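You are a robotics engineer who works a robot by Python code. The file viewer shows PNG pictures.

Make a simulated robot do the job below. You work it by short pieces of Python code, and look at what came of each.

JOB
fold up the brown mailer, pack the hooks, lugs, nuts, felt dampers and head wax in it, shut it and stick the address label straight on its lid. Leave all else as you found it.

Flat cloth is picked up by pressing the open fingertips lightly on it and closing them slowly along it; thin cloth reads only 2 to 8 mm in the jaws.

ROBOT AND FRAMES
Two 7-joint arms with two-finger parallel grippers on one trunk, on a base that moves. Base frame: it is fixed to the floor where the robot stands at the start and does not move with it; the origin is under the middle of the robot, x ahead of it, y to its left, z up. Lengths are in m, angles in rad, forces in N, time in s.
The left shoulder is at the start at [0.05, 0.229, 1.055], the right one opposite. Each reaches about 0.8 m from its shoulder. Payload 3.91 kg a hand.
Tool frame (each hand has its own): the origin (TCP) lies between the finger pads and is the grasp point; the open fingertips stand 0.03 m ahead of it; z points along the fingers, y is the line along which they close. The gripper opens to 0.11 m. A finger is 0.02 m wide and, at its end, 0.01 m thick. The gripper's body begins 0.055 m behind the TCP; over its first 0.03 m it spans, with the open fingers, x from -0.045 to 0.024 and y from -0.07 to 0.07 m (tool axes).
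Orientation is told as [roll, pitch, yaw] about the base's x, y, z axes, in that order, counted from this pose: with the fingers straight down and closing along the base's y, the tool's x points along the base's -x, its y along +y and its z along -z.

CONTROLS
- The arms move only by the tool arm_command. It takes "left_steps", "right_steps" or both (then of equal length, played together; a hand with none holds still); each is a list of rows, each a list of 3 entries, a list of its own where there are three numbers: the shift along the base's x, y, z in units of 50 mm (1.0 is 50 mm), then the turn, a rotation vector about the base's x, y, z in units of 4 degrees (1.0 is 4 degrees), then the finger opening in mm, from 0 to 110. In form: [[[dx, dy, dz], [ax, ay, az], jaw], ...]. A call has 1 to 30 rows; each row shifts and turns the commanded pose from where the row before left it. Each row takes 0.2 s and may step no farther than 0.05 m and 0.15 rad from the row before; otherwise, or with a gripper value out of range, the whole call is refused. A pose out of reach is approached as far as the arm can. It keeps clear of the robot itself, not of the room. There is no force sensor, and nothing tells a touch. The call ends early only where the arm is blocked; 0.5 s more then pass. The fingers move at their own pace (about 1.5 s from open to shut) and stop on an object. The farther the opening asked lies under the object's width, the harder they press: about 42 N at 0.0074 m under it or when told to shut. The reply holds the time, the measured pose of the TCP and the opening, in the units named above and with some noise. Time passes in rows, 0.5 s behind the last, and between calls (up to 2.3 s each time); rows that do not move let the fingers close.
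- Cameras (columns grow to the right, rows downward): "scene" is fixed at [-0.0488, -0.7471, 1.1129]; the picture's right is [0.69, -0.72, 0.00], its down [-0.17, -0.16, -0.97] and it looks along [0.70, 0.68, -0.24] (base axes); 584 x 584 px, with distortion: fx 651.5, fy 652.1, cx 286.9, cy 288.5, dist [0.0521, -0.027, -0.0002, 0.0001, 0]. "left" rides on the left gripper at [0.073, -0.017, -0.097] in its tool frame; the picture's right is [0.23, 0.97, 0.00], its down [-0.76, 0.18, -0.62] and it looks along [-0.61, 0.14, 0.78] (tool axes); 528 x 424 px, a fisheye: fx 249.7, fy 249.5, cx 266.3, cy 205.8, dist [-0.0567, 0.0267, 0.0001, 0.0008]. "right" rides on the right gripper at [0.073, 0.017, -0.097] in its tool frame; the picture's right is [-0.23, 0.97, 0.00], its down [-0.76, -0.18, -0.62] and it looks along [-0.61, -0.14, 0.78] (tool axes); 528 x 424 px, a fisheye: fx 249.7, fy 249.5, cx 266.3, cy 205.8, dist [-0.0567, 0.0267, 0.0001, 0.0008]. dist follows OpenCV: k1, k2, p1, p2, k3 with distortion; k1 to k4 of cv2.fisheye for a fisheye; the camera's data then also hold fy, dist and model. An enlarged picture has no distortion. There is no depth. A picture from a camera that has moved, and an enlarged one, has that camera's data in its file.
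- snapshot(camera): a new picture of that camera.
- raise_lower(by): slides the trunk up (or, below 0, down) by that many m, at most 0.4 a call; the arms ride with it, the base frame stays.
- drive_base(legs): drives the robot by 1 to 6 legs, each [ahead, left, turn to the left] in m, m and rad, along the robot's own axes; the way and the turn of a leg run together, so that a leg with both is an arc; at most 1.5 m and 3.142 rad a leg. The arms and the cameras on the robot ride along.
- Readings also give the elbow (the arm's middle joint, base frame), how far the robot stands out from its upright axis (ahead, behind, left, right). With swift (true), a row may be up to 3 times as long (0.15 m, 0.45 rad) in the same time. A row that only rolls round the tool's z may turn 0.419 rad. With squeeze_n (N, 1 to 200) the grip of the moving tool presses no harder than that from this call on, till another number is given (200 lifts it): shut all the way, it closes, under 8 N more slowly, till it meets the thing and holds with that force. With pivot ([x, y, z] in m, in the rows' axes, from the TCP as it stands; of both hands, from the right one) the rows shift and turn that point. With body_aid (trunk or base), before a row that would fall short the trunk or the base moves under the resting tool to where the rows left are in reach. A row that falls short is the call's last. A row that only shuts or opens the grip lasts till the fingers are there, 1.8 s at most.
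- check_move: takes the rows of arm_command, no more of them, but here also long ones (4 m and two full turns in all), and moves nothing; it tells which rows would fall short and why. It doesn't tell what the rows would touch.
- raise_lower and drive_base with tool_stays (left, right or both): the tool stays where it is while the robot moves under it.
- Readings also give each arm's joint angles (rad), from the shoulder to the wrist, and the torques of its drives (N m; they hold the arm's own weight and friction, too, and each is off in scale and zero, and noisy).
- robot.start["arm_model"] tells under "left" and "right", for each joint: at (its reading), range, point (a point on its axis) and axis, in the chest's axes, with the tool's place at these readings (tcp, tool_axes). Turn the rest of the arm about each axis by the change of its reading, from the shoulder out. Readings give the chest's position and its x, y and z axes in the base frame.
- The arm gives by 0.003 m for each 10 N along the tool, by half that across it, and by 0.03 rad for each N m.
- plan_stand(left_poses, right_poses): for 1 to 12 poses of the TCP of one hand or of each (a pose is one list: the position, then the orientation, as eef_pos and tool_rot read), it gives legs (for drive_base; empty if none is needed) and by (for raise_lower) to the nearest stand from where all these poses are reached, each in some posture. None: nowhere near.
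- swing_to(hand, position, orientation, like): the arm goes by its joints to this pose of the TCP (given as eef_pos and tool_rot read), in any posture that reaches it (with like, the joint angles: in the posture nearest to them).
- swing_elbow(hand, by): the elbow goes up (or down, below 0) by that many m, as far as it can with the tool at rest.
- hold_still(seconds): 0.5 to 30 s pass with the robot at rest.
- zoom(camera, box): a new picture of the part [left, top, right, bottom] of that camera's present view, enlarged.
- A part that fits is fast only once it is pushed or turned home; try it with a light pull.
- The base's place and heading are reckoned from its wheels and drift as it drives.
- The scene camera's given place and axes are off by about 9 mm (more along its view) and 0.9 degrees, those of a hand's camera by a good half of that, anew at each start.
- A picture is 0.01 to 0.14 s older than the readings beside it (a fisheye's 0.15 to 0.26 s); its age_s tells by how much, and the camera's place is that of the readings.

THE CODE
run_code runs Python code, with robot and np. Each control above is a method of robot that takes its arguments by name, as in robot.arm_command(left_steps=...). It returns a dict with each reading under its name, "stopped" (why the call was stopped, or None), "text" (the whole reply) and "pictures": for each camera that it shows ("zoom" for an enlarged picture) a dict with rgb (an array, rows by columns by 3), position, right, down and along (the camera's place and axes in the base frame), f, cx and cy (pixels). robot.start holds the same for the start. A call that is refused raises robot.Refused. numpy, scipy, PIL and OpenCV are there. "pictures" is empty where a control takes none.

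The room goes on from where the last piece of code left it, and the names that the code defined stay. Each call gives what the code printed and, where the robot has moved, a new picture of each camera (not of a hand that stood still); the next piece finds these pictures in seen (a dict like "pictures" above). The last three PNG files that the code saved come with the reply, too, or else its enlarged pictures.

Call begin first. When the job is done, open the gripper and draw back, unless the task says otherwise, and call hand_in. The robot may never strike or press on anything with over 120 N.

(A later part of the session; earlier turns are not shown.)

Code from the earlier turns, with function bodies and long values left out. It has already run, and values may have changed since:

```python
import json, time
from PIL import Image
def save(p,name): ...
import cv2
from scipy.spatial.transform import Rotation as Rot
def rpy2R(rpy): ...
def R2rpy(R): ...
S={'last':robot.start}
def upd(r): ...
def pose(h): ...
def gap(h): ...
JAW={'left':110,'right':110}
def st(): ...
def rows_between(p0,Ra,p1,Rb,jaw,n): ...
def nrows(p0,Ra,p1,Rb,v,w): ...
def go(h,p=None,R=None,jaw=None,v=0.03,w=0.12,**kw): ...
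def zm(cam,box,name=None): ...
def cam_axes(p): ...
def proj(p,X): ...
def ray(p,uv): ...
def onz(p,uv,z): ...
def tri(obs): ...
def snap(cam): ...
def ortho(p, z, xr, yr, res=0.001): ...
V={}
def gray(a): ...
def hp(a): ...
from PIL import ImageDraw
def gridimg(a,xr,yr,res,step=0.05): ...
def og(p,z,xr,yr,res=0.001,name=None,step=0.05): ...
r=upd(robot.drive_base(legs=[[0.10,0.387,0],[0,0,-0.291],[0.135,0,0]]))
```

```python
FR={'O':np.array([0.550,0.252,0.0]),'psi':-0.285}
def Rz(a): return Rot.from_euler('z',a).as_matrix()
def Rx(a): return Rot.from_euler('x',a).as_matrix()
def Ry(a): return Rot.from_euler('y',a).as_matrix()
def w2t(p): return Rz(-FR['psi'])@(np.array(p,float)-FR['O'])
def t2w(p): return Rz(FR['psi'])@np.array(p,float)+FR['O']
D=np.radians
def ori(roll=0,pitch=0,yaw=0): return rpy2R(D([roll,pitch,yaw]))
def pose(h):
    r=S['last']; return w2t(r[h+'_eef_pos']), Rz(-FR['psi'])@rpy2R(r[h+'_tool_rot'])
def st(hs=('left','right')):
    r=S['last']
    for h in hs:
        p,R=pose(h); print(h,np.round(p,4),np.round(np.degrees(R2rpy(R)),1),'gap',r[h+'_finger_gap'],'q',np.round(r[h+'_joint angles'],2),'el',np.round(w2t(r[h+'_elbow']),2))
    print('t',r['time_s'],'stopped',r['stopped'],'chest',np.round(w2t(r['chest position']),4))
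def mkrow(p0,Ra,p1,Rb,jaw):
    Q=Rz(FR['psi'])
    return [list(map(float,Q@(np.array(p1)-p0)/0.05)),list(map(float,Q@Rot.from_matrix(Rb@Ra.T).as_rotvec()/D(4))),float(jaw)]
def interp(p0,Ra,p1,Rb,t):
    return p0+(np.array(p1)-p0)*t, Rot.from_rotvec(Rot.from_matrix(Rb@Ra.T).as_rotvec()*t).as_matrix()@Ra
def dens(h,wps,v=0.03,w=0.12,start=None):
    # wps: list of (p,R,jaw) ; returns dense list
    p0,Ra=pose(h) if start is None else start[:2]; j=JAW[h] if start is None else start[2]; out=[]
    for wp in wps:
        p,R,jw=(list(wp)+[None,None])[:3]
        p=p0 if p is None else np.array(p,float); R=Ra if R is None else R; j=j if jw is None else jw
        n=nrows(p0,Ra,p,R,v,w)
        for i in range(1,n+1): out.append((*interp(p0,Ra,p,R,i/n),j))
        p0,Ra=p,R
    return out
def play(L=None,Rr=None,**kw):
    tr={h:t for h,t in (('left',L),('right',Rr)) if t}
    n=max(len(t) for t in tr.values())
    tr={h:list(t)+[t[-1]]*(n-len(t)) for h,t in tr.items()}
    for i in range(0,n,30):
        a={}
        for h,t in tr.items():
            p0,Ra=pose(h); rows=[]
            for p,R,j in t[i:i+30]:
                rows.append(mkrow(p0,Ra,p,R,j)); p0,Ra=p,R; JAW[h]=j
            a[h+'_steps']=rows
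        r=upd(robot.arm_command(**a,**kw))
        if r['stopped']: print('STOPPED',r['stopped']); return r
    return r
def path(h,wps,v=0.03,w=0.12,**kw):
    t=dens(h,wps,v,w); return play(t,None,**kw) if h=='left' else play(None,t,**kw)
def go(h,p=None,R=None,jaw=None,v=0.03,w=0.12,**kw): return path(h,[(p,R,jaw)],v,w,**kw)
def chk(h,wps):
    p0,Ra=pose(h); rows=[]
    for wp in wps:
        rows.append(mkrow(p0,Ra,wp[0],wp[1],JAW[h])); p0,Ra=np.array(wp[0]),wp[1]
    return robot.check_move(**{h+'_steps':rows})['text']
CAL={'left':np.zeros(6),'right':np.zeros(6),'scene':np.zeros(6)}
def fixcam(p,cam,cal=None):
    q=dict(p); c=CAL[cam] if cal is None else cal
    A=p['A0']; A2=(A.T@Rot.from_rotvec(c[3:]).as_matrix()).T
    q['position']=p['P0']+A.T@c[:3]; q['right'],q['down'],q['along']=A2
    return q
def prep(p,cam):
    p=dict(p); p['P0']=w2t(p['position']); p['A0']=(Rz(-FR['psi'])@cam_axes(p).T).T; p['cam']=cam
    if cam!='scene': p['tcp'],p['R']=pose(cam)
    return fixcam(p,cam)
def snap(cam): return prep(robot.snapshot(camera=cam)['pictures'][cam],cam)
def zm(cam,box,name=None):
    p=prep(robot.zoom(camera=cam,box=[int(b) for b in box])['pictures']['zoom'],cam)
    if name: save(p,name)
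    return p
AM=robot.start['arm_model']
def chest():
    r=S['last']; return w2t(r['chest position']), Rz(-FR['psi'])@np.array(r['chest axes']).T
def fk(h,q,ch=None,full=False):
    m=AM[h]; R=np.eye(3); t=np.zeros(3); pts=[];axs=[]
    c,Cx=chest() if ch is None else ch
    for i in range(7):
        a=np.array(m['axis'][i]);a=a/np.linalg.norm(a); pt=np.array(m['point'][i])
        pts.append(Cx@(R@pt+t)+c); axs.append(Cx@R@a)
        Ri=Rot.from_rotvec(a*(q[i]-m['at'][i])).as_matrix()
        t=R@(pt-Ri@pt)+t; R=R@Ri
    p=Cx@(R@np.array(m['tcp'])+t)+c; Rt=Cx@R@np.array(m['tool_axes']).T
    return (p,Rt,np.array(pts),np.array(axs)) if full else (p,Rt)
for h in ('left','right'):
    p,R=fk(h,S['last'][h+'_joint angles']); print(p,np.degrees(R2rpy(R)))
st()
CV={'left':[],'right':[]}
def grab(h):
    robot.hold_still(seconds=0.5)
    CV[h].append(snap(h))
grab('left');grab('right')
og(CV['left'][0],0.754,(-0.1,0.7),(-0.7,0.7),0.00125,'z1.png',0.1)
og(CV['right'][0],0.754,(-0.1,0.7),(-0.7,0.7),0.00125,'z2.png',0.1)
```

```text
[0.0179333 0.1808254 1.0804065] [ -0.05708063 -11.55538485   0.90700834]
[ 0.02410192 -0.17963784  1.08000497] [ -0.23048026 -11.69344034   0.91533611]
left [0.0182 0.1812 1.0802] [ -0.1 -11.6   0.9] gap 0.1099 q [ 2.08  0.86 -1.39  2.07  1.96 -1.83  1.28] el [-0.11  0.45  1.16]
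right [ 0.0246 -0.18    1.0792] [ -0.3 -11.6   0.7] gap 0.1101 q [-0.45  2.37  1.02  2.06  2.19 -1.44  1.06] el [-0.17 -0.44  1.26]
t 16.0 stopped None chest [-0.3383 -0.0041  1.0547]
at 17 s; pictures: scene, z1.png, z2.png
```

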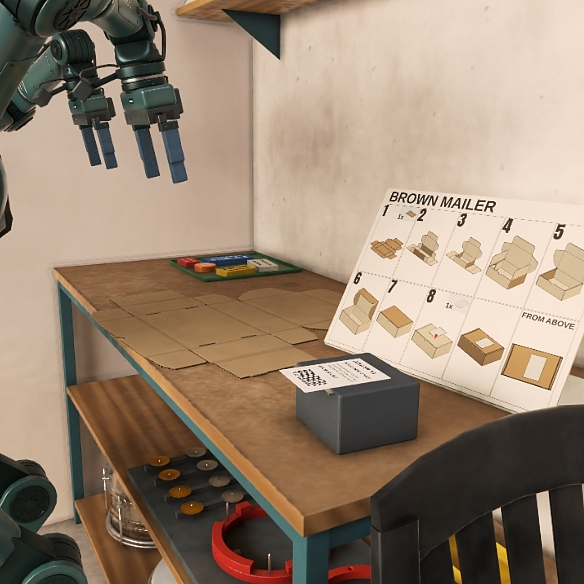

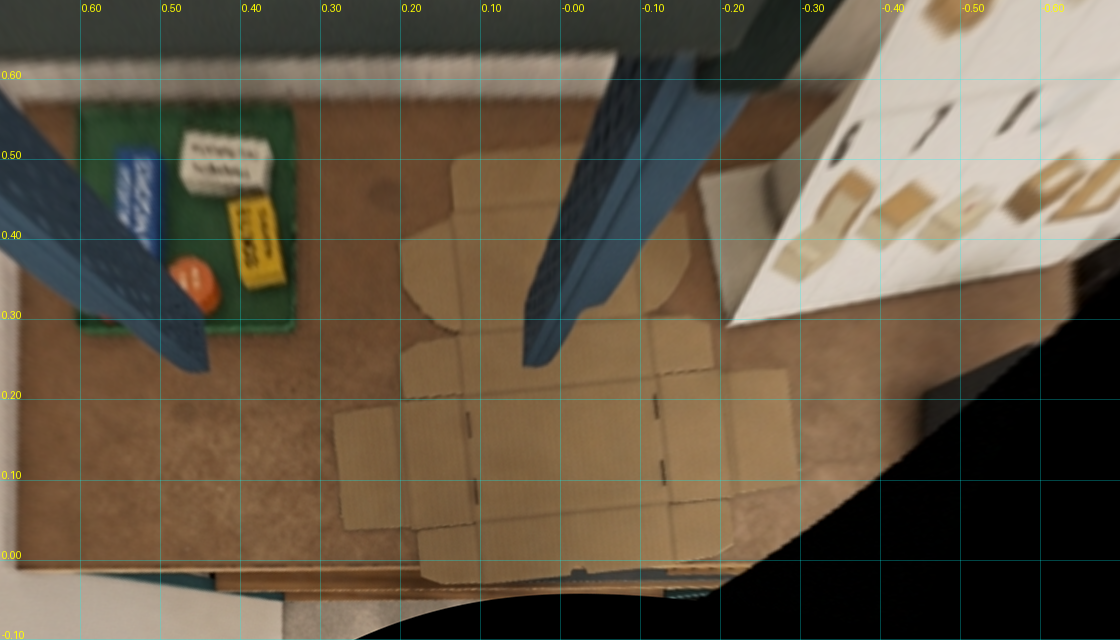

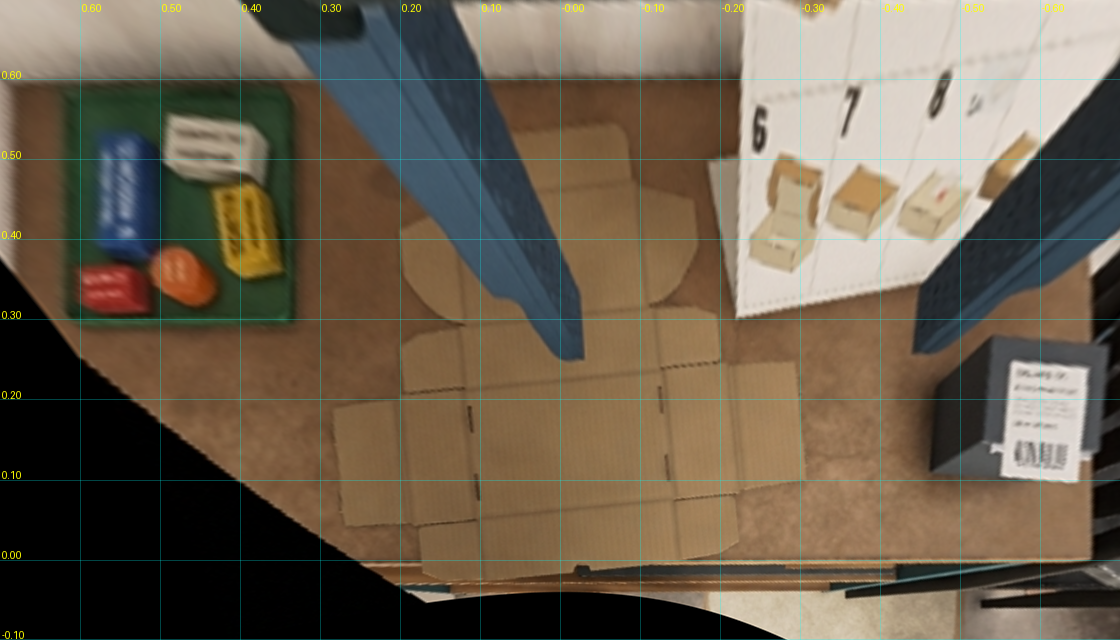

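```python
def grab(h):
    upd(robot.hold_still(seconds=0.5)); CV[h].append(snap(h))
views=[([0.10,0.06,0.98],(0,-15,0)),([0.10,0.10,0.93],(0,-25,-40)),([0.05,0.02,0.97],(15,-10,30)),([0.14,0.16,1.0],(-20,-5,-70)),([0.05,0.12,0.90],(0,-35,0)),([0.15,0.20,0.95],(10,-20,10))]
go('right',[0.0,-0.30,1.05],ori(0,-10,0))
for p,o in views:
    r=go('left',p,ori(*o)); grab('left'); st(['left'])
go('left',[0.0,0.30,1.05],ori(0,-10,0))
for p,o in views:
    r=go('right',[p[0],-p[1],p[2]],ori(-o[0],o[1],-o[2])); grab('right'); st(['right'])
def mosaic(ims,n):
    ims=[np.asarray(i)[...,:3] for i in ims]
    H=max(i.shape[0] for i in ims);W=max(i.shape[1] for i in ims)
    out=np.zeros((H*((len(ims)+n-1)//n),W*n,3),np.uint8)
    for k,i in enumerate(ims): out[k//n*H:k//n*H+i.shape[0],k%n*W:k%n*W+i.shape[1]]=i
    return Image.fromarray(out)
mosaic([p['rgb'] for p in CV['left'][1:]],3).save('z1.png')
mosaic([p['rgb'] for p in CV['right'][1:]],3).save('z2.png')
```

```text
left [0.1    0.06   0.9825] [  0.2 -15.   -0.3] gap 0.1099 q [ 1.88  0.47 -1.56  1.87  1.61 -1.58  1.39] el [-0.02  0.35  1.14]
t 20.6 stopped None chest [-0.3375 -0.0032  1.0579]
left [0.1008 0.1001 0.9267] [ -0.  -24.9 -39.7] gap 0.1099 q [ 1.7   0.78 -1.57  2.09  1.44 -1.25  0.64] el [-0.06  0.43  1.09]
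t 22.8 stopped None chest [-0.3375 -0.0032  1.0576]
left [0.0497 0.021  0.9709] [ 14.9 -10.2  29.7] gap 0.1099 q [ 1.98  0.15 -1.71  1.68  1.91 -1.77  2.  ] el [-0.01  0.25  1.18]
t 26.1 stopped None chest [-0.3377 -0.0033  1.0556]
left [0.1415 0.1586 0.9985] [-19.8  -4.9 -70. ] gap 0.1099 q [ 1.73  0.58 -1.44  1.35  2.02 -1.88 -0.37] el [-0.03  0.38  1.1 ]
t 30.2 stopped None chest [-0.3377 -0.0033  1.0559]
left [0.0509 0.1192 0.9012] [ -0.2 -35.   -0.1] gap 0.1099 q [ 1.67  0.72 -1.66  2.41  1.   -1.57  1.69] el [-0.05  0.42  1.08]
t 33.6 stopped None chest [-0.3368 -0.0044  1.0549]
left [0.1502 0.2019 0.9513] [  9.9 -19.9  10. ] gap 0.1099 q [ 1.77  0.73 -1.6   1.87  1.36 -1.7   1.3 ] el [-0.05  0.42  1.1 ]
t 35.6 stopped None chest [-0.337  -0.004   1.0599]
right [ 0.0907 -0.091   0.9889] [  0.4 -14.2  -0.4] gap 0.1101 q [-1.16  2.56  1.48  1.95  1.7  -1.52  1.38] el [-0.04 -0.38  1.16]
t 40.4 stopped None chest [-0.337  -0.0036  1.0566]
right [ 0.0975 -0.1016  0.9312] [  0.  -25.2  40. ] gap 0.1101 q [-1.    2.41  1.09  2.12  1.61 -0.94  0.68] el [-0.07 -0.42  1.18]
t 42.9 stopped None chest [-0.3371 -0.0029  1.0539]
right [ 0.0826 -0.0769  0.942 ] [ -2.3 -18.6  18.7] gap 0.1101 q [-1.15  2.56  1.35  2.07  1.57 -1.32  1.18] el [-0.03 -0.38  1.16]
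t 44.6 stopped None chest [-0.3371 -0.0031  1.054 ]
right [ 0.1427 -0.1618  1.001 ] [20.1 -5.4 70. ] gap 0.1101 q [-1.09  2.56  1.2   1.37  2.33 -1.65 -0.5 ] el [-0.04 -0.39  1.17]
t 47.2 stopped None chest [-0.3372 -0.0031  1.0544]
right [ 0.0493 -0.1182  0.898 ] [ -0.2 -34.8  -0.1] gap 0.1101 q [-0.98  2.57  0.99  2.42  1.1  -1.22  1.95] el [-0.05 -0.38  1.2 ]
t 51.0 stopped None chest [-0.3371 -0.0031  1.0548]
right [ 0.1494 -0.1994  0.9505] [ -9.9 -20.  -10. ] gap 0.1101 q [-0.92  2.51  0.99  1.88  1.63 -1.35  1.35] el [-0.07 -0.4   1.2 ]
t 53.0 stopped None chest [-0.3374 -0.004   1.0539]
at 53 s; pictures: scene, right, left, z1.png, z2.png
```

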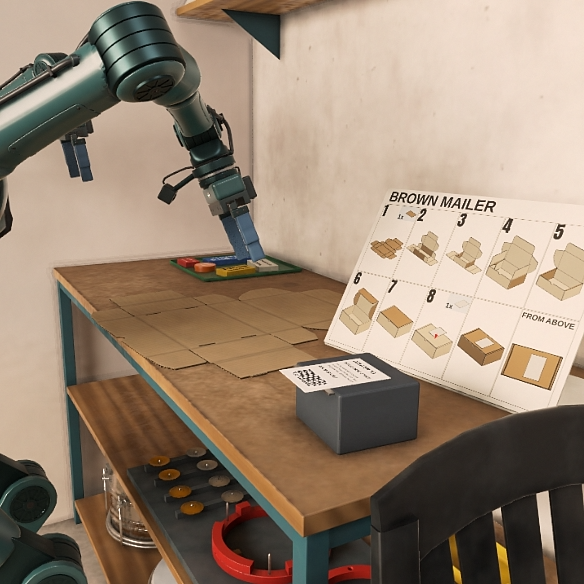

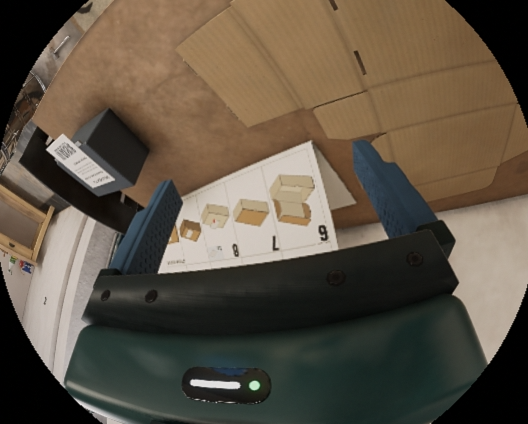

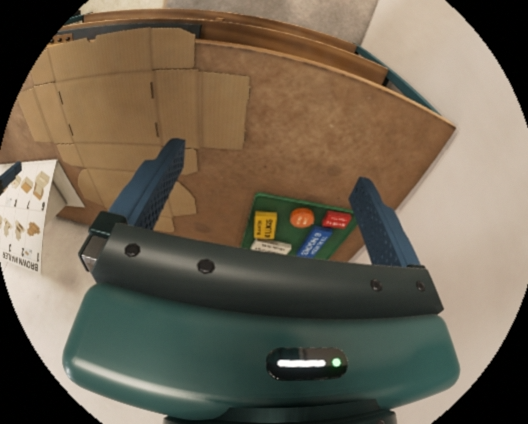

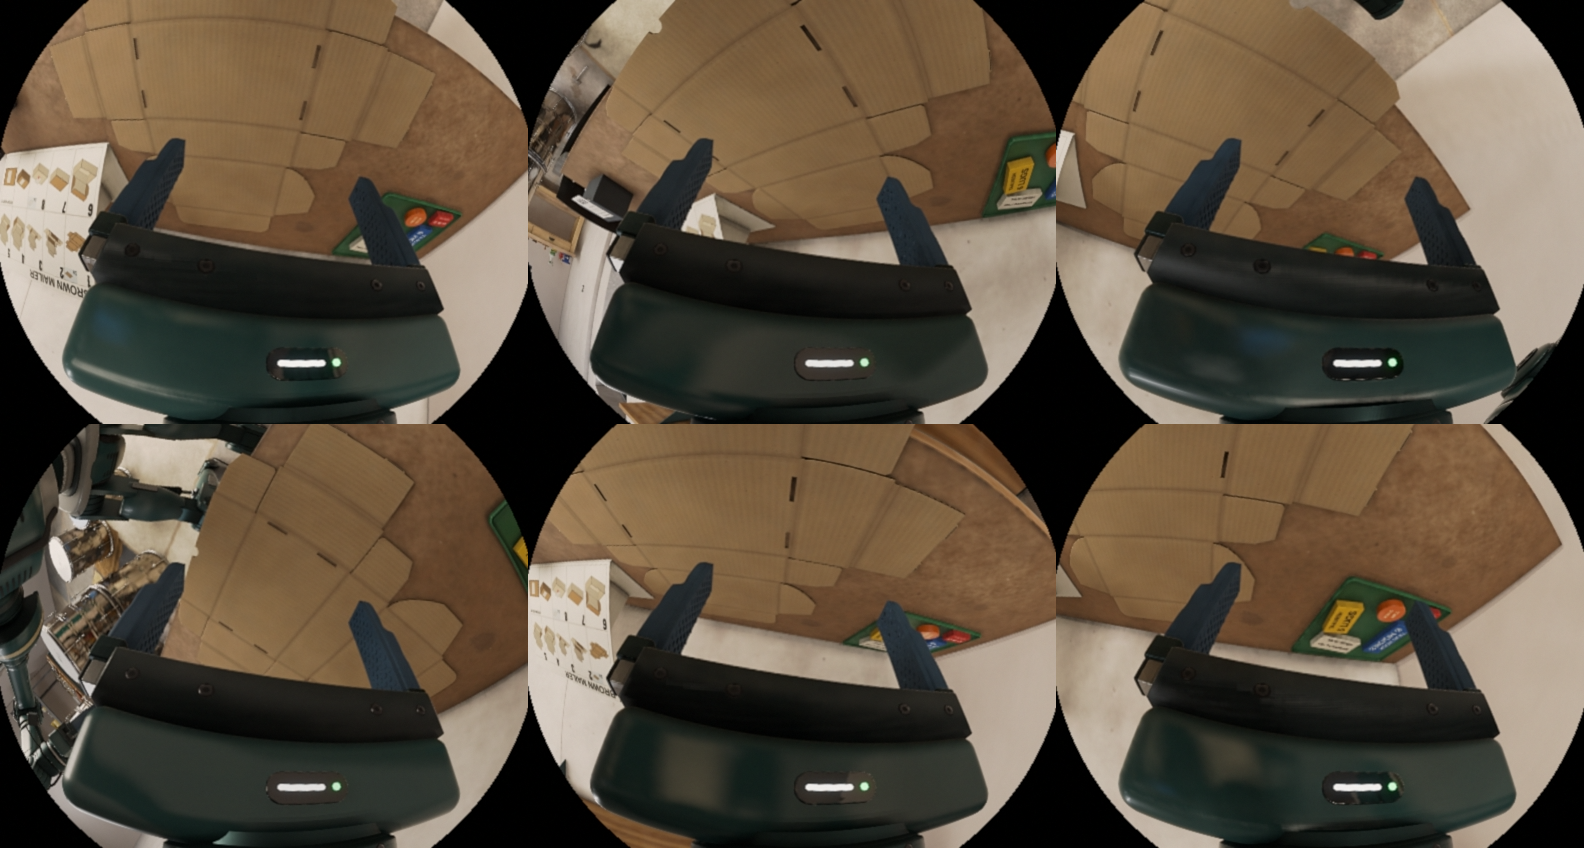

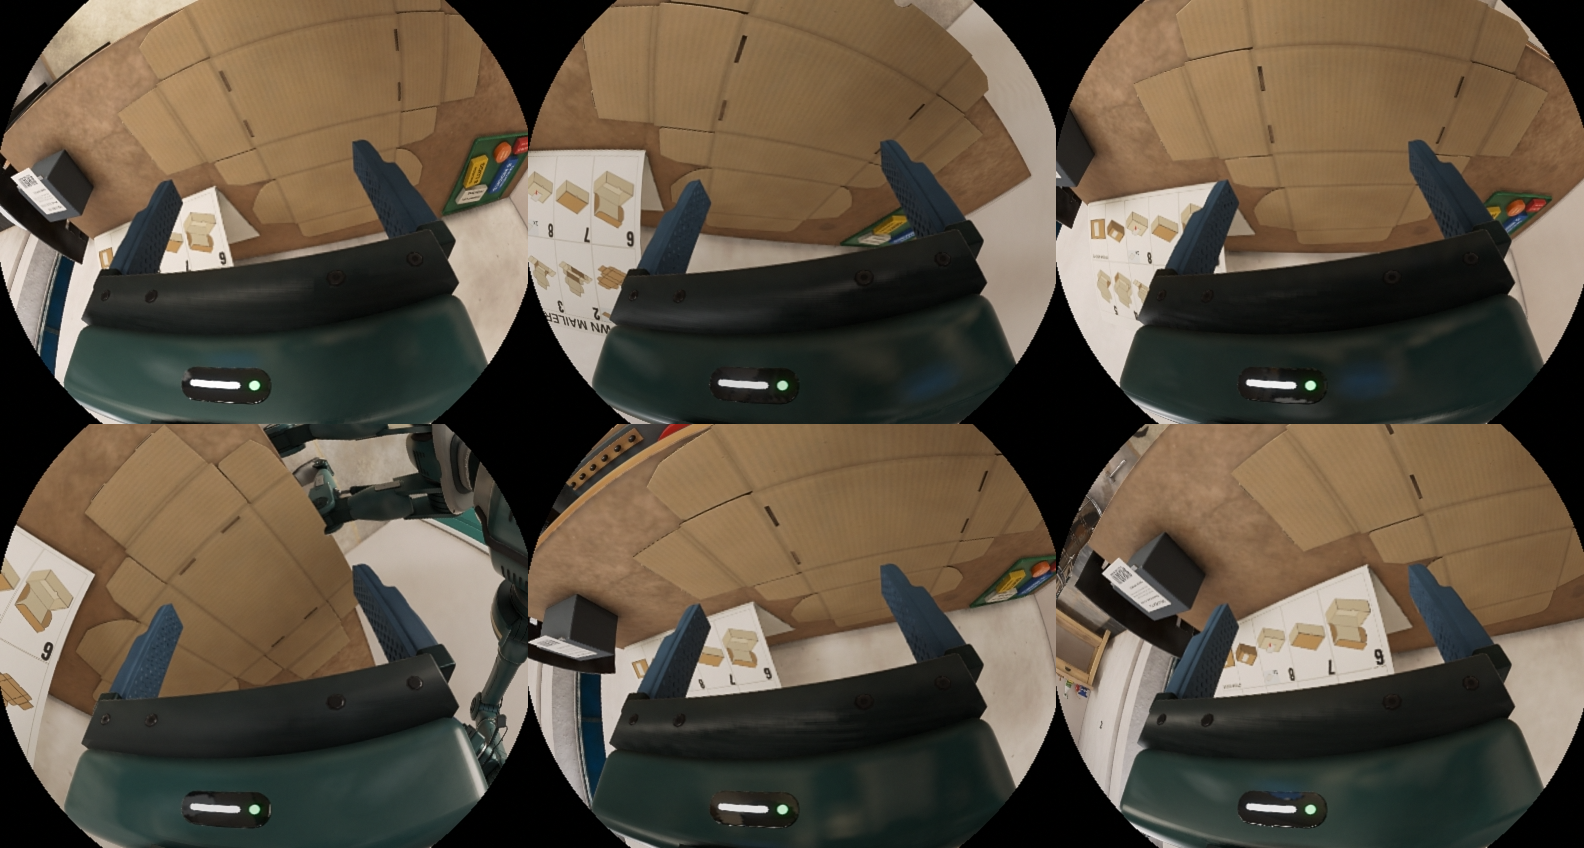

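```python
from scipy.optimize import least_squares
def handmask(h):
    m=np.zeros((424,528),np.uint8); cv2.circle(m,(266,206),250,255,-1)
    poly={'left':[(160,135),(192,130),(190,235),(350,255),(342,172),(378,170),(428,262),(528,262),(528,424),(0,424),(0,300),(75,260),(90,205)],
          'right':[(150,175),(187,172),(178,262),(375,232),(346,135),(378,135),(450,215),(480,300),(528,424),(0,424),(0,300),(95,265)]}[h]
    cv2.fillPoly(m,[np.array(poly)],0); m[:3]=0; return m
HM={h:handmask(h) for h in ('left','right')}
xr,yr,res=(-0.05,0.56),(-0.45,0.45),0.001
def om(p,z):
    a=ortho(p,z,xr,yr,res); q=dict(p); q['rgb']=np.dstack([HM[p['cam']]]*3); m=ortho(q,z,xr,yr,res)[...,0]>250
    g=gray(a); g=cv2.GaussianBlur(g,(0,0),1.3)-cv2.GaussianBlur(g,(0,0),6)
    return g,m
allv=CV['left']+CV['right']
def px2w(u,v,z): return np.array([xr[1]-v*res,yr[1]-u*res,z])
def matches(z,SR):
    O=[om(p,z) for p in allv]; out=[]; hw=16
    for i,(g,m) in enumerate(O):
        me=cv2.erode(m.astype(np.uint8),np.ones((2*hw+9,)*2,np.uint8)); me[:hw+SR+1]=0; me[-hw-SR-1:]=0; me[:,:hw+SR+1]=0; me[:,-hw-SR-1:]=0
        me[:,int((yr[1]+0.17)/res):][:int((xr[1]-0.27)/res)]=0; me[:int((xr[1]-0.26)/res),:int((yr[1]-0.30)/res)]=0; me[int((xr[1]-0.03)/res):]=0
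        c=cv2.goodFeaturesToTrack(g,40,0.02,15,mask=me,blockSize=11)
        if c is None: continue
        for u,v in c[:,0].astype(int):
            Xi=px2w(u,v,z)
            if np.linalg.norm(Xi-allv[i]['position'])>0.48: continue
            for j,(g2,m2) in enumerate(O):
                if j==i or not m2[v-hw-6:v+hw+7,u-hw-6:u+hw+7].all() or np.linalg.norm(Xi-allv[j]['position'])>0.48: continue
                Rm=cv2.matchTemplate(g2[v-hw-SR:v+hw+SR+1,u-hw-SR:u+hw+SR+1],g[v-hw:v+hw+1,u-hw:u+hw+1],cv2.TM_CCOEFF_NORMED)
                _,mx,_,(a,b)=cv2.minMaxLoc(Rm)
                if mx<0.75 or not(0<a<2*SR and 0<b<2*SR): continue
                da=(Rm[b,a-1]-Rm[b,a+1])/(2*(Rm[b,a-1]-2*mx+Rm[b,a+1])); db=(Rm[b-1,a]-Rm[b+1,a])/(2*(Rm[b-1,a]-2*mx+Rm[b+1,a]))
                out.append((i,j,*proj(allv[i],Xi)[0],*proj(allv[j],px2w(u+a+da-SR,v+b+db-SR,z))[0]))
    return np.array(out)
def resid(x,M):
    P=[fixcam(p,p['cam'],x[:6] if p['cam']=='left' else x[6:12]) for p in allv]
    A=np.zeros((len(M),3));B=A.copy()
    for k,p in enumerate(P):
        s=M[:,0]==k
        if s.any():A[s]=onz(p,M[s,2:4],x[12])
        s=M[:,1]==k
        if s.any():B[s]=onz(p,M[s,4:6],x[12])
    return np.r_[((A-B)[:,:2]).ravel()*1000, x[[0,1,2,6,7,8]]/0.004*3, x[[3,4,5,9,10,11]]/0.008*3]
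x=np.r_[np.zeros(12),0.754]
for SR in (16,6):
    M=matches(x[12],SR); s=least_squares(resid,x,args=(M,),loss='soft_l1',x_scale=0.01); x=s.x
    e=resid(x,M)[:-12]; print(len(M),np.round(x,4),np.median(abs(e)),np.percentile(abs(e),90))
    CAL['left']=x[:6].copy();CAL['right']=x[6:12].copy(); allv=[fixcam(p,p['cam']) for p in allv]
ZB=x[12]
acc=0;ws=0
xr,yr,res=(-0.06,0.58),(-0.34,0.34),0.0005
for p in allv:
    a=ortho(p,ZB,xr,yr,res).astype(np.float32); q=dict(p); q['rgb']=np.dstack([HM[p['cam']]]*3); m=cv2.GaussianBlur((ortho(q,ZB,xr,yr,res)[...,0]>250).astype(np.float32),(0,0),6)**6
    X,Y=np.meshgrid(np.arange(xr[1],xr[0],-res),np.arange(yr[1],yr[0],-res),indexing='ij')
    w=m/((X-p['position'][0])**2+(Y-p['position'][1])**2+(ZB-p['position'][2])**2)**4
    acc=acc+a*w[...,None]; ws=ws+w
TOP=(acc/np.maximum(ws,1e-9)[...,None]); TOP=np.clip((TOP-40)*1.8,0,255).astype(np.uint8)
gridimg(TOP,xr,yr,res,0.1).save('z1.png')
```

```text
2041 [-3.800e-03 -4.000e-04 -6.600e-03 -1.530e-02 -5.400e-03  9.000e-04
  2.400e-03 -2.500e-03  4.000e-04 -1.000e-03 -4.000e-04  2.800e-03
  7.619e-01] 0.5855455253122033 2.1289266918041907
2177 [-3.700e-03 -5.000e-04 -6.600e-03 -1.550e-02 -5.400e-03  5.000e-04
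  2.200e-03 -2.600e-03  2.000e-04 -1.200e-03  4.000e-04  2.900e-03
  7.619e-01] 0.6017672735624535 2.0499660859308766
at 53 s; pictures: z1.png
```

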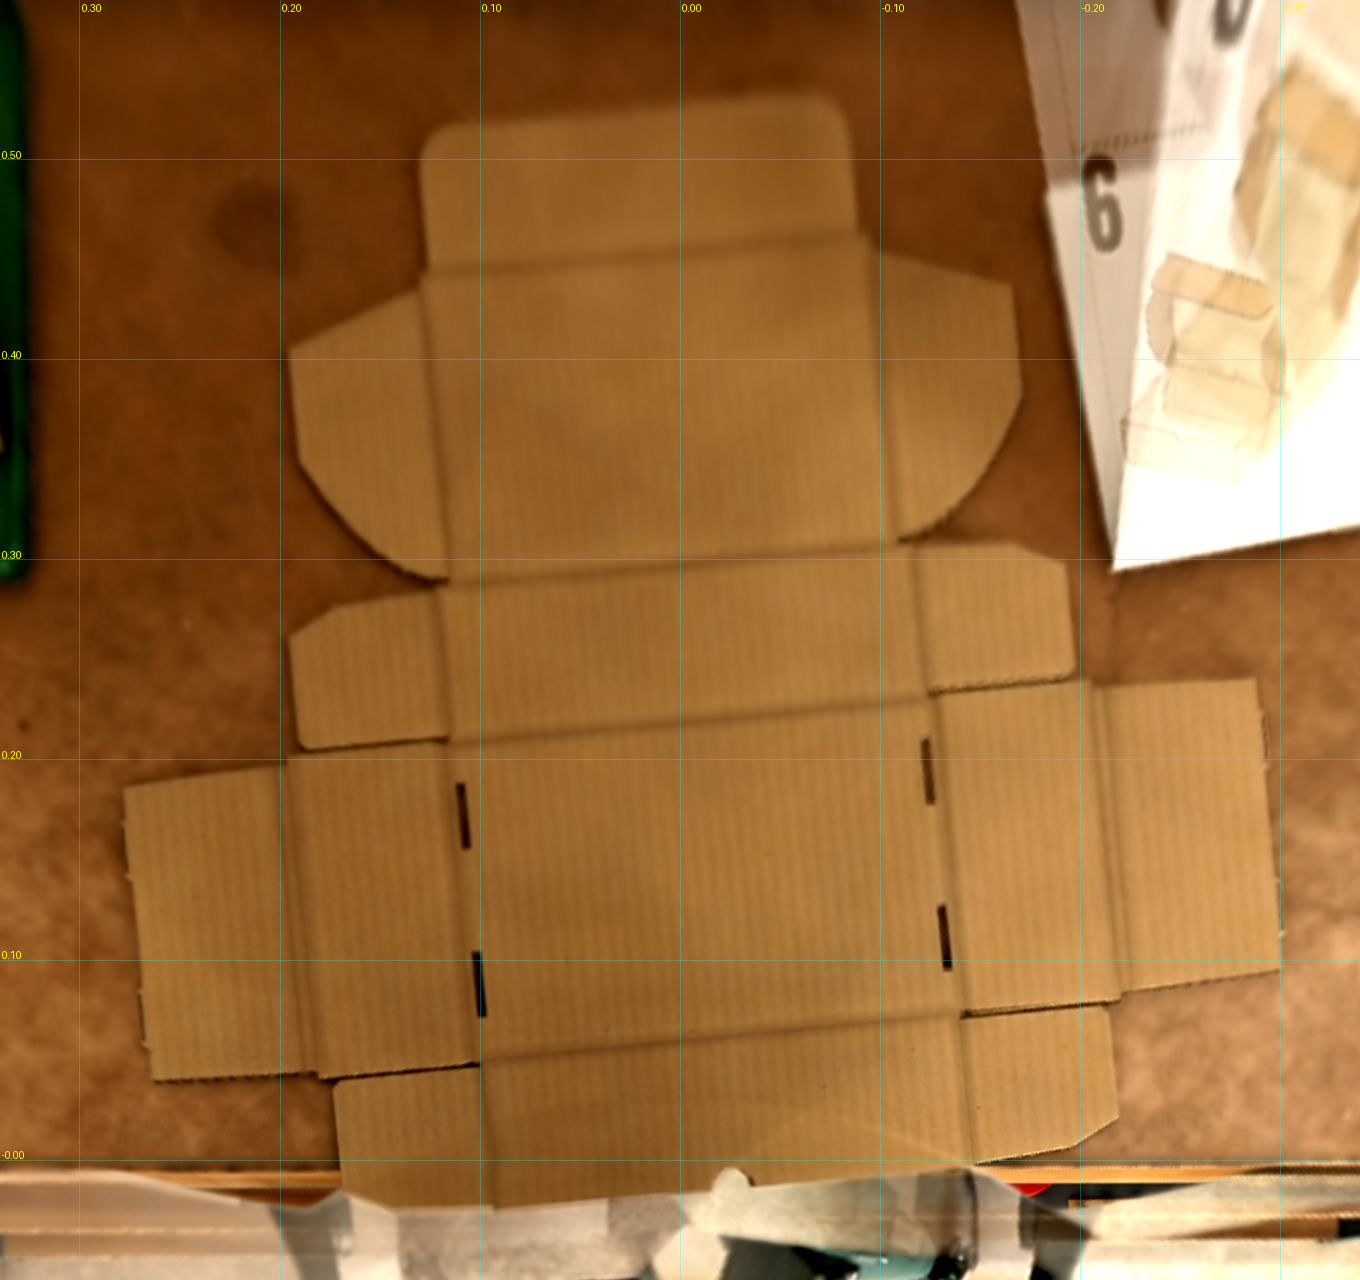

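```python
def ik(h,p,R,q0,ch=None,it=60,wq=0.0):
    rg=np.array(AM[h]['range']); q=np.clip(np.array(q0,float),rg[:,0]+.02,rg[:,1]-.02)
    ch=chest() if ch is None else ch
    for _ in range(it):
        pp,RR,pts,axs=fk(h,q,ch,True)
        e=np.r_[p-pp,0.25*Rot.from_matrix(R@RR.T).as_rotvec()]
        if np.linalg.norm(e)<2e-4: break
        J=np.vstack([np.cross(axs,pp-pts).T,0.25*axs.T])
        free=np.ones(7)
        for k in range(3):
            Jf=J*free; dq=Jf.T@np.linalg.solve(Jf@Jf.T+1e-4*np.eye(6),e)
            bad=((q+dq<rg[:,0]+.02)&(q<rg[:,0]+.03))|((q+dq>rg[:,1]-.02)&(q>rg[:,1]-.03))
            if not bad.any():break
            free[bad]=0
        dq*=min(1,0.4/max(abs(dq).max(),1e-9)); q=np.clip(q+dq,rg[:,0]+.02,rg[:,1]-.02)
    return q,np.linalg.norm(e)
def margin(h,q):
    rg=np.array(AM[h]['range']); return np.minimum(q-rg[:,0],rg[:,1]-q).min()
def iks(h,p,R,ch=None,n=25,show=True):
    rg=np.array(AM[h]['range']); out=[]; rs=np.random.RandomState(0)
    for _ in range(n):
        q,e=ik(h,np.array(p,float),R,rs.uniform(rg[:,0],rg[:,1]),ch)
        if e<1e-3: out.append((margin(h,q),q))
    out.sort(key=lambda a:-a[0])
    if show:
        for m,q in out[:show if show>1 else 6]: print(round(m,2),np.round(q,2),'el',np.round(fk(h,q,ch,True)[2][3],2))
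    return out
t=time.time()
print('R');iks('right',[0.1,-0.1,0.85],ori(0,0,0),n=40,show=12); print('L');iks('left',[0.1,0.1,0.85],ori(0,0,0),n=40,show=12); print(time.time()-t)
```

```text
R
0.62 [ 1.73  0.55 -1.81  1.82 -1.47  1.38 -1.89] el [-0.01 -0.37  1.09]
0.36 [ 1.44  0.57 -1.45  1.82  1.47 -1.64  1.25] el [-0.01 -0.38  1.02]
0.33 [ 1.4   0.56 -1.41  1.82  1.45 -1.67  1.25] el [-0.01 -0.38  1.01]
0.23 [ 1.28  0.54 -1.26  1.82 -1.77  1.78 -1.91] el [-0.02 -0.37  0.98]
0.21 [ 1.27  0.53 -1.25  1.82 -1.78  1.79 -1.91] el [-0.02 -0.37  0.98]
0.15 [ 1.2   0.51 -1.16  1.82  1.3  -1.86  1.21] el [-0.02 -0.36  0.96]
0.15 [ 2.2   0.29 -2.42  1.82 -1.    0.9  -2.07] el [-0.03 -0.3   1.22]
0.12 [ 1.17  0.5  -1.12  1.82  1.28 -1.89  1.21] el [-0.02 -0.36  0.95]
0.1 [ 1.15  0.49 -1.1   1.82  1.26 -1.9   1.2 ] el [-0.02 -0.36  0.95]
0.04 [ 1.09  0.46 -1.02  1.82 -1.94  1.97 -1.97] el [-0.02 -0.35  0.93]
0.03 [ 1.08  0.45 -1.01  1.82 -1.94  1.97 -1.97] el [-0.03 -0.35  0.93]
0.03 [ 1.08  0.45 -1.01  1.82 -1.94  1.97 -1.97] el [-0.03 -0.35  0.93]
L
0.62 [ 1.73  0.54 -1.8   1.8  -1.48  1.39 -1.92] el [-0.02  0.37  1.09]
0.38 [ 1.46  0.56 -1.48  1.8   1.49 -1.62  1.23] el [-0.02  0.38  1.03]
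0.35 [ 1.43  0.55 -1.44  1.8   1.46 -1.65  1.22] el [-0.02  0.37  1.02]
0.23 [ 1.28  0.52 -1.26  1.8  -1.78  1.78 -1.94] el [-0.02  0.37  0.98]
0.22 [ 1.28  0.52 -1.25  1.8  -1.79  1.79 -1.94] el [-0.02  0.37  0.98]
0.16 [ 2.18  0.29 -2.41  1.8  -1.01  0.91 -2.09] el [-0.04  0.3   1.21]
0.15 [ 1.21  0.5  -1.16  1.8   1.3  -1.85  1.19] el [-0.03  0.36  0.96]
0.12 [ 1.17  0.48 -1.12  1.8   1.27 -1.89  1.18] el [-0.03  0.36  0.95]
0.1 [ 1.15  0.48 -1.1   1.8   1.26 -1.91  1.17] el [-0.03  0.36  0.95]
0.04 [ 1.09  0.45 -1.02  1.8  -1.94  1.97 -2.  ] el [-0.03  0.35  0.93]
0.04 [ 1.09  0.44 -1.01  1.8  -1.95  1.97 -2.  ] el [-0.03  0.35  0.93]
0.04 [ 1.09  0.44 -1.01  1.8  -1.95  1.97 -2.  ] el [-0.03  0.35  0.93]
5.588940143585205
at 53 s; pictures: none, as the robot has not moved
```

```python
def swing(h,p,R,like=None):
    a=dict(hand=h,position=list(map(float,t2w(p))),orientation=list(map(float,R2rpy(Rz(FR['psi'])@R))))
    if like is not None: a['like']=list(map(float,like))
    return upd(robot.swing_to(**a))
def play(L=None,Rr=None,**kw):
    tr={h:t for h,t in (('left',L),('right',Rr)) if t}
    n=max(len(t) for t in tr.values())
    tr={h:list(t)+[t[-1]]*(n-len(t)) for h,t in tr.items()}
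    for i in range(0,n,30):
        a={}
        for h,t in tr.items():
            p0,Ra=pose(h); rows=[]
            for p,R,j in t[i:i+30]:
                rows.append(mkrow(p0,Ra,p,R,j)); p0,Ra=p,R; JAW[h]=j
            a[h+'_steps']=rows
        r=upd(robot.arm_command(**a,**kw)); r['ok']=True
        ex=[l for l in r['text'].split('\n') if not any(l.startswith(k) for k in ('time_s','left_','right_','trunk travel','robot x','stands out','chest ','left joints allow','right joints allow'))]
        if ex: print('NOTE:',ex)
        for h,t in tr.items():
            p,R,j=t[i:i+30][-1]; pm,Rm=pose(h); e=np.linalg.norm(pm-p); er=np.degrees(np.linalg.norm(Rot.from_matrix(Rm@R.T).as_rotvec()))
            if e>0.008 or er>3: print('OFF',h,np.round(pm-p,4),round(er,1)); r['ok']=False
        if r['stopped']: print('STOPPED',r['stopped']); r['ok']=False
        if not r['ok']:
            st(); raise RuntimeError('move fell short')
    return r
go('right',[0.02,-0.28,1.05],ori(0,-20,0))
r=swing('right',[0.02,-0.28,1.05],ori(0,-20,0),S['last']['left_joint angles']); print(r['text']); st()
```

```text
time_s: 59.8
left_eef_pos: [0.6331, 0.5383, 1.0498]
left_tool_rot: [0.002, -0.173, -0.282]
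left_finger_gap: 0.1099
left_joint angles: [1.99, 1.255, -1.346, 2.159, 1.904, -1.904, 0.96]
left_joint torques: [7.13, -2.47, 5.81, -4.58, 0.18, 0.15, 0.05]
left_elbow: [0.5116, 0.799, 1.1033]
right_eef_pos: [0.4916, -0.022, 1.0489]
right_tool_rot: [0.002, -0.347, -0.287]
right_finger_gap: 0.1101
right_joint angles: [1.955, 1.25, -1.295, 2.241, 1.775, -1.808, 1.03]
right_joint torques: [5.82, -2.59, 5.89, -1.79, -0.25, 0.07, 0.2]
right_elbow: [0.235, -0.1972, 1.1023]
trunk travel left (down, up): [-0.275, 0.228]
robot x, y, heading: [0.226, 0.3464, -0.272]
stands out: [0.377, 0.295, 0.583, 0.582]
chest position: [0.2247, 0.3441, 1.0535]
chest axes: [[0.9632, -0.2689, 0.0001], [0.2689, 0.9632, -0.0001], [0.0, 0.0001, 1.0]]
left [-7.0000e-04  2.9810e-01  1.0498e+00] [ 0.1 -9.9  0.2] gap 0.1099 q [ 1.99  1.25 -1.35  2.16  1.9  -1.9   0.96] el [-0.19  0.51  1.1 ]
right [ 0.021  -0.2794  1.0489] [  0.1 -19.9  -0.1] gap 0.1101 q [ 1.96  1.25 -1.3   2.24  1.78 -1.81  1.03] el [-0.18 -0.52  1.1 ]
t 59.8 stopped None chest [-0.3381 -0.0031  1.0535]
at 60 s; pictures: scene, right
```

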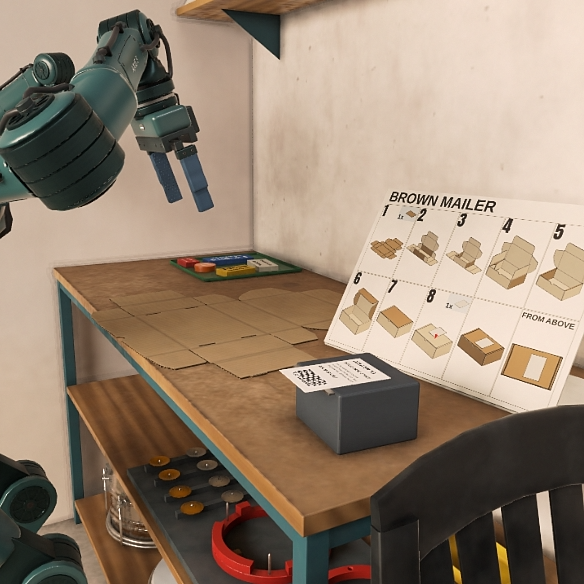

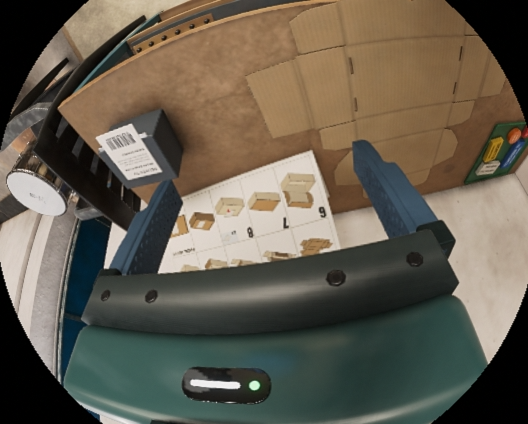

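```python
def tq(h): return np.array(S['last'][h+'_joint torques'])
def Jac(h):
    pp,RR,pts,axs=fk(h,S['last'][h+'_joint angles'],None,True); return np.vstack([np.cross(axs,pp-pts).T,axs.T])
def force(h,t0):
    J=Jac(h)[:3]; return np.linalg.lstsq(J.T,(tq(h)-t0),rcond=None)[0]  # force applied by the hand
Rb=ori(0,0,5.4)
go('right',[0.139,-0.012,0.86],Rb); go('right',[0.139,-0.012,0.806],Rb,v=0.015)
t0=None
for z in np.arange(0.802,0.783,-0.002):
    go('right',[0.139,-0.012,z],Rb)
    if t0 is None:t0=tq('right')
    F=force('right',t0); print(round(z,4),np.round(pose('right')[0],4),np.round(F,1),S['last']['chest position'][2])
    if F[2]<-7: break
zm('scene',[120,260,280,420],'z1.png')
```

```text
0.802 [ 0.1393 -0.0127  0.8022] [0. 0. 0.] 1.0608
0.8 [ 0.1386 -0.0116  0.8005] [-0.2 -0.4  0.4] 1.0608
0.798 [ 0.14   -0.0119  0.7982] [-0.3 -1.7  0.5] 1.0608
0.796 [ 0.1397 -0.0118  0.7953] [-0.3 -0.5  0.7] 1.0608
0.794 [ 0.1378 -0.012   0.7946] [ 0.4 -0.3  0.7] 1.0608
0.792 [ 0.1395 -0.0127  0.7933] [-1.6 -0.4 -1.6] 1.0608
0.79 [ 0.1392 -0.0124  0.7932] [-1.1  0.9 -6.7] 1.0608
0.788 [ 0.1392 -0.0124  0.7932] [  2.1   4.9 -20. ] 1.061
at 69 s; pictures: scene, right, z1.png
```

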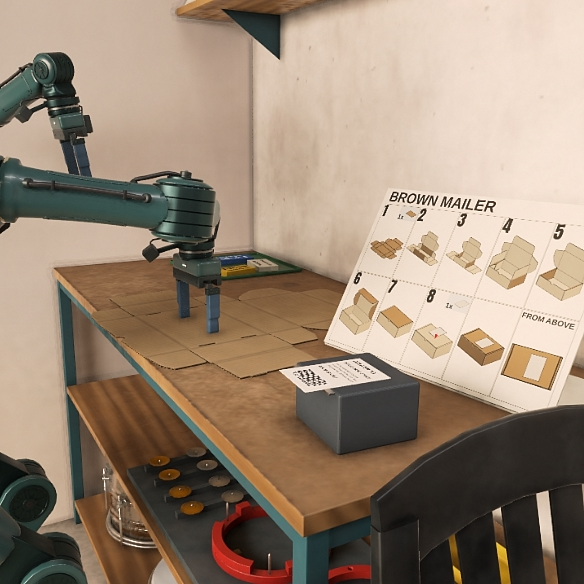

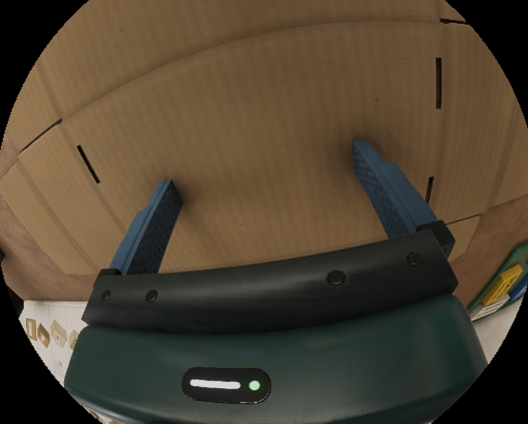

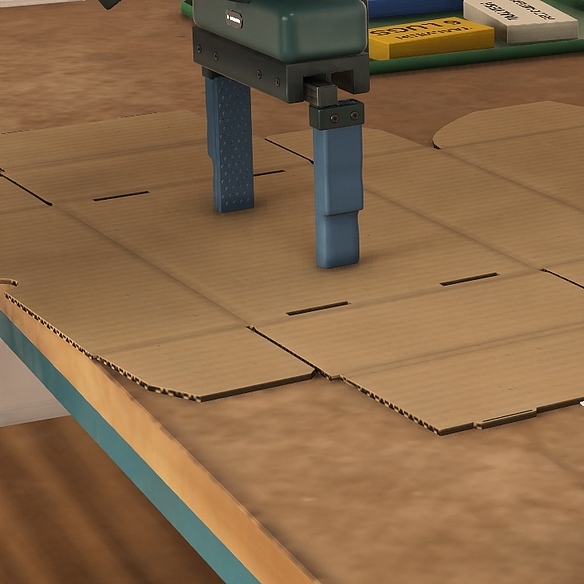

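```python
for dz in [0,0.002,0.002,0.002,0.002,0.002,0.002,0.002]:
    r=upd(robot.arm_command(right_steps=[[[0,0,dz/0.05],[0,0,0],110]]))
    print(dz,np.round(pose('right')[0],4),np.round(force('right',t0),1))
```

```text
0 [ 0.1392 -0.0124  0.7931] [  0.8   3.4 -18.2]
0.002 [ 0.1392 -0.0124  0.7932] [ -0.5   1.8 -13. ]
0.002 [ 0.1392 -0.0124  0.7932] [-1.4  0.8 -9.2]
0.002 [ 0.1393 -0.0123  0.7932] [-1.8  0.2 -5.3]
0.002 [ 0.1397 -0.0113  0.7919] [-0.6  0.9 -3.4]
0.002 [ 0.1379 -0.009   0.7928] [-0.8 -1.   0.1]
0.002 [ 0.139  -0.0112  0.7955] [ 0.4 -1.6  1.3]
0.002 [ 0.1385 -0.0109  0.7966] [-0.8 -2.2  2.5]
at 73 s; pictures: scene, right
```

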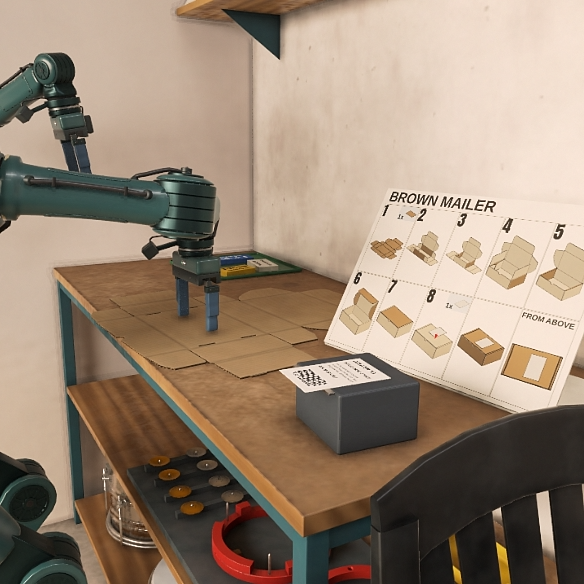

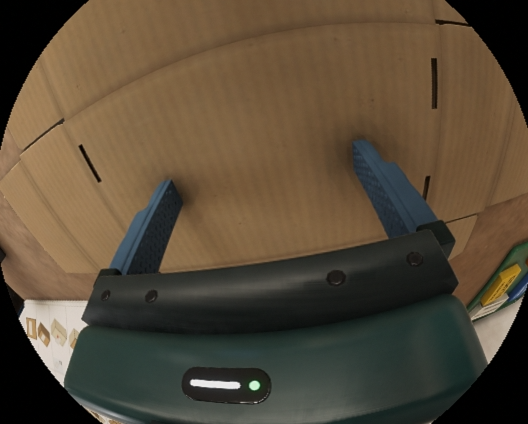

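```python
CMD={}
def sync(h): CMD[h]=pose(h)
def dens(h,wps,v=0.03,w=0.12,start=None):
    p0,Ra=CMD[h] if start is None else start[:2]; j=JAW[h] if start is None else start[2]; out=[]
    for wp in wps:
        p,R,jw=(list(wp)+[None,None])[:3]
        p=p0 if p is None else np.array(p,float); R=Ra if R is None else R; j=j if jw is None else jw
        n=nrows(p0,Ra,p,R,v,w)
        for i in range(1,n+1): out.append((*interp(p0,Ra,p,R,i/n),j))
        p0,Ra=p,R
    return out
def play(L=None,Rr=None,tol=0.012,**kw):
    tr={h:t for h,t in (('left',L),('right',Rr)) if t}
    n=max(len(t) for t in tr.values())
    tr={h:list(t)+[t[-1]]*(n-len(t)) for h,t in tr.items()}
    for i in range(0,n,30):
        a={}
        for h,t in tr.items():
            p0,Ra=CMD[h]; rows=[]
            for p,R,j in t[i:i+30]:
                rows.append(mkrow(p0,Ra,p,R,j)); p0,Ra=p,R
            a[h+'_steps']=rows
        r=upd(robot.arm_command(**a,**kw)); ok=True
        ex=[l for l in r['text'].split('\n') if not any(l.startswith(k) for k in ('time_s','left_','right_','trunk travel','robot x','stands out','chest ','left joints allow','right joints allow'))]
        if ex: print('NOTE:',ex)
        for h,t in tr.items():
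            p,R,j=t[i:i+30][-1]; CMD[h]=(np.array(p),R); JAW[h]=j
            pm,Rm=pose(h); e=np.linalg.norm(pm-p); er=np.degrees(np.linalg.norm(Rot.from_matrix(Rm@R.T).as_rotvec()))
            if e>tol or er>4: print('OFF',h,np.round(pm-p,4),round(er,1)); ok=False
        if r['stopped']: print('STOPPED',r['stopped']); ok=False
        if not ok:
            for h in tr: sync(h)
            st(); raise RuntimeError('move fell short')
    return r
def chk(h,wps):
    p0,Ra=CMD[h]; rows=[]
    for wp in wps:
        rows.append(mkrow(p0,Ra,wp[0],wp[1],JAW[h])); p0,Ra=np.array(wp[0]),wp[1]
    return robot.check_move(**{h+'_steps':rows})['text']
def swing(h,p,R,like=None):
    a=dict(hand=h,position=list(map(float,t2w(p))),orientation=list(map(float,R2rpy(Rz(FR['psi'])@R))))
    if like is not None: a['like']=list(map(float,like))
    r=upd(robot.swing_to(**a)); sync(h); return r
def err(h):
    p,R=pose(h); return np.round((p-CMD[h][0])*1000,1), np.round(np.degrees(Rot.from_matrix(R@CMD[h][1].T).as_rotvec()),1)
sync('left');sync('right'); CMD['right']=(np.array([0.139,-0.012,0.7972]),CMD['right'][1])
ZT=0.760; ZB=0.763
def orthoF(p,O,Ax,Ay,xr,yr,res):
    xs=np.arange(xr[1],xr[0],-res); ys=np.arange(yr[1],yr[0],-res)
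    X,Y=np.meshgrid(xs,ys,indexing='ij'); P=np.array(O)+X.ravel()[:,None]*Ax+Y.ravel()[:,None]*Ay
    uv=proj(p,P).astype(np.float32)
    return cv2.remap(np.asarray(p['rgb']).astype(np.uint8),uv[:,0].reshape(X.shape),uv[:,1].reshape(X.shape),cv2.INTER_CUBIC),P.reshape(*X.shape,3)
Q=Rz(D(5.5)); xr,yr,res=(-0.17,0.41),(-0.3,0.3),0.0005; acc=0;ws=0
for p in allv:
    a,P=orthoF(p,[0.1405,-0.0125,0.762],Q[:,0],Q[:,1],xr,yr,res); q=dict(p); q['rgb']=np.dstack([HM[p['cam']]]*3)
    m=cv2.GaussianBlur((orthoF(q,[0.1405,-0.0125,0.762],Q[:,0],Q[:,1],xr,yr,res)[0][...,0]>250).astype(np.float32),(0,0),6)**6
    w=m/(((P-p['position'])**2).sum(-1))**5; acc=acc+a.astype(np.float32)*w[...,None]; ws=ws+w
TOP=(acc/np.maximum(ws,1e-9)[...,None]); TOP=np.clip((TOP-40)*2.0,0,255).astype(np.uint8)
gridimg(TOP,xr,yr,res,0.1).save('z1.png')
g=gray(TOP)
from scipy.signal import find_peaks
pr=g[:,500:700].mean(1); print('x creases',np.round(xr[1]-find_peaks(-pr,prominence=3)[0]*res,4))
pr=g[780:860].mean(0); print('y creases',np.round(yr[1]-find_peaks(-pr,prominence=5)[0]*res,4))
pr=g[1010:1080].mean(0); print('front y',np.round(yr[1]-find_peaks(-pr,prominence=8)[0]*res,4))
pr=g[540:620].mean(0); print('back y',np.round(yr[1]-find_peaks(-pr,prominence=8)[0]*res,4))
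pr=g[280:400].mean(0); print('lid y',np.round(yr[1]-find_peaks(-pr,prominence=8)[0]*res,4))
```

```text
x creases [ 0.313   0.2035  0.1575  0.079  -0.058  -0.0795]
y creases [ 0.287   0.246   0.2385  0.231   0.2235  0.209   0.202   0.189   0.1815
  0.174   0.1665  0.159   0.151   0.143   0.1235  0.111   0.103   0.0955
  0.088   0.08    0.065   0.057   0.0495  0.011  -0.004  -0.012  -0.0195
 -0.0345 -0.05   -0.0575 -0.0655 -0.073  -0.0805 -0.096  -0.1035 -0.123
 -0.14   -0.1475 -0.1555 -0.1625 -0.171  -0.2005 -0.2075 -0.221  -0.228
 -0.236  -0.2435 -0.2585 -0.2665 -0.274  -0.285 ]
front y [ 0.1965  0.12    0.0905 -0.12   -0.1445 -0.196  -0.239 ]
back y [ 0.198   0.12   -0.119  -0.1965 -0.216 ]
lid y [ 0.1845  0.1125 -0.112  -0.183  -0.2045 -0.223  -0.258 ]
at 73 s; pictures: z1.png
```

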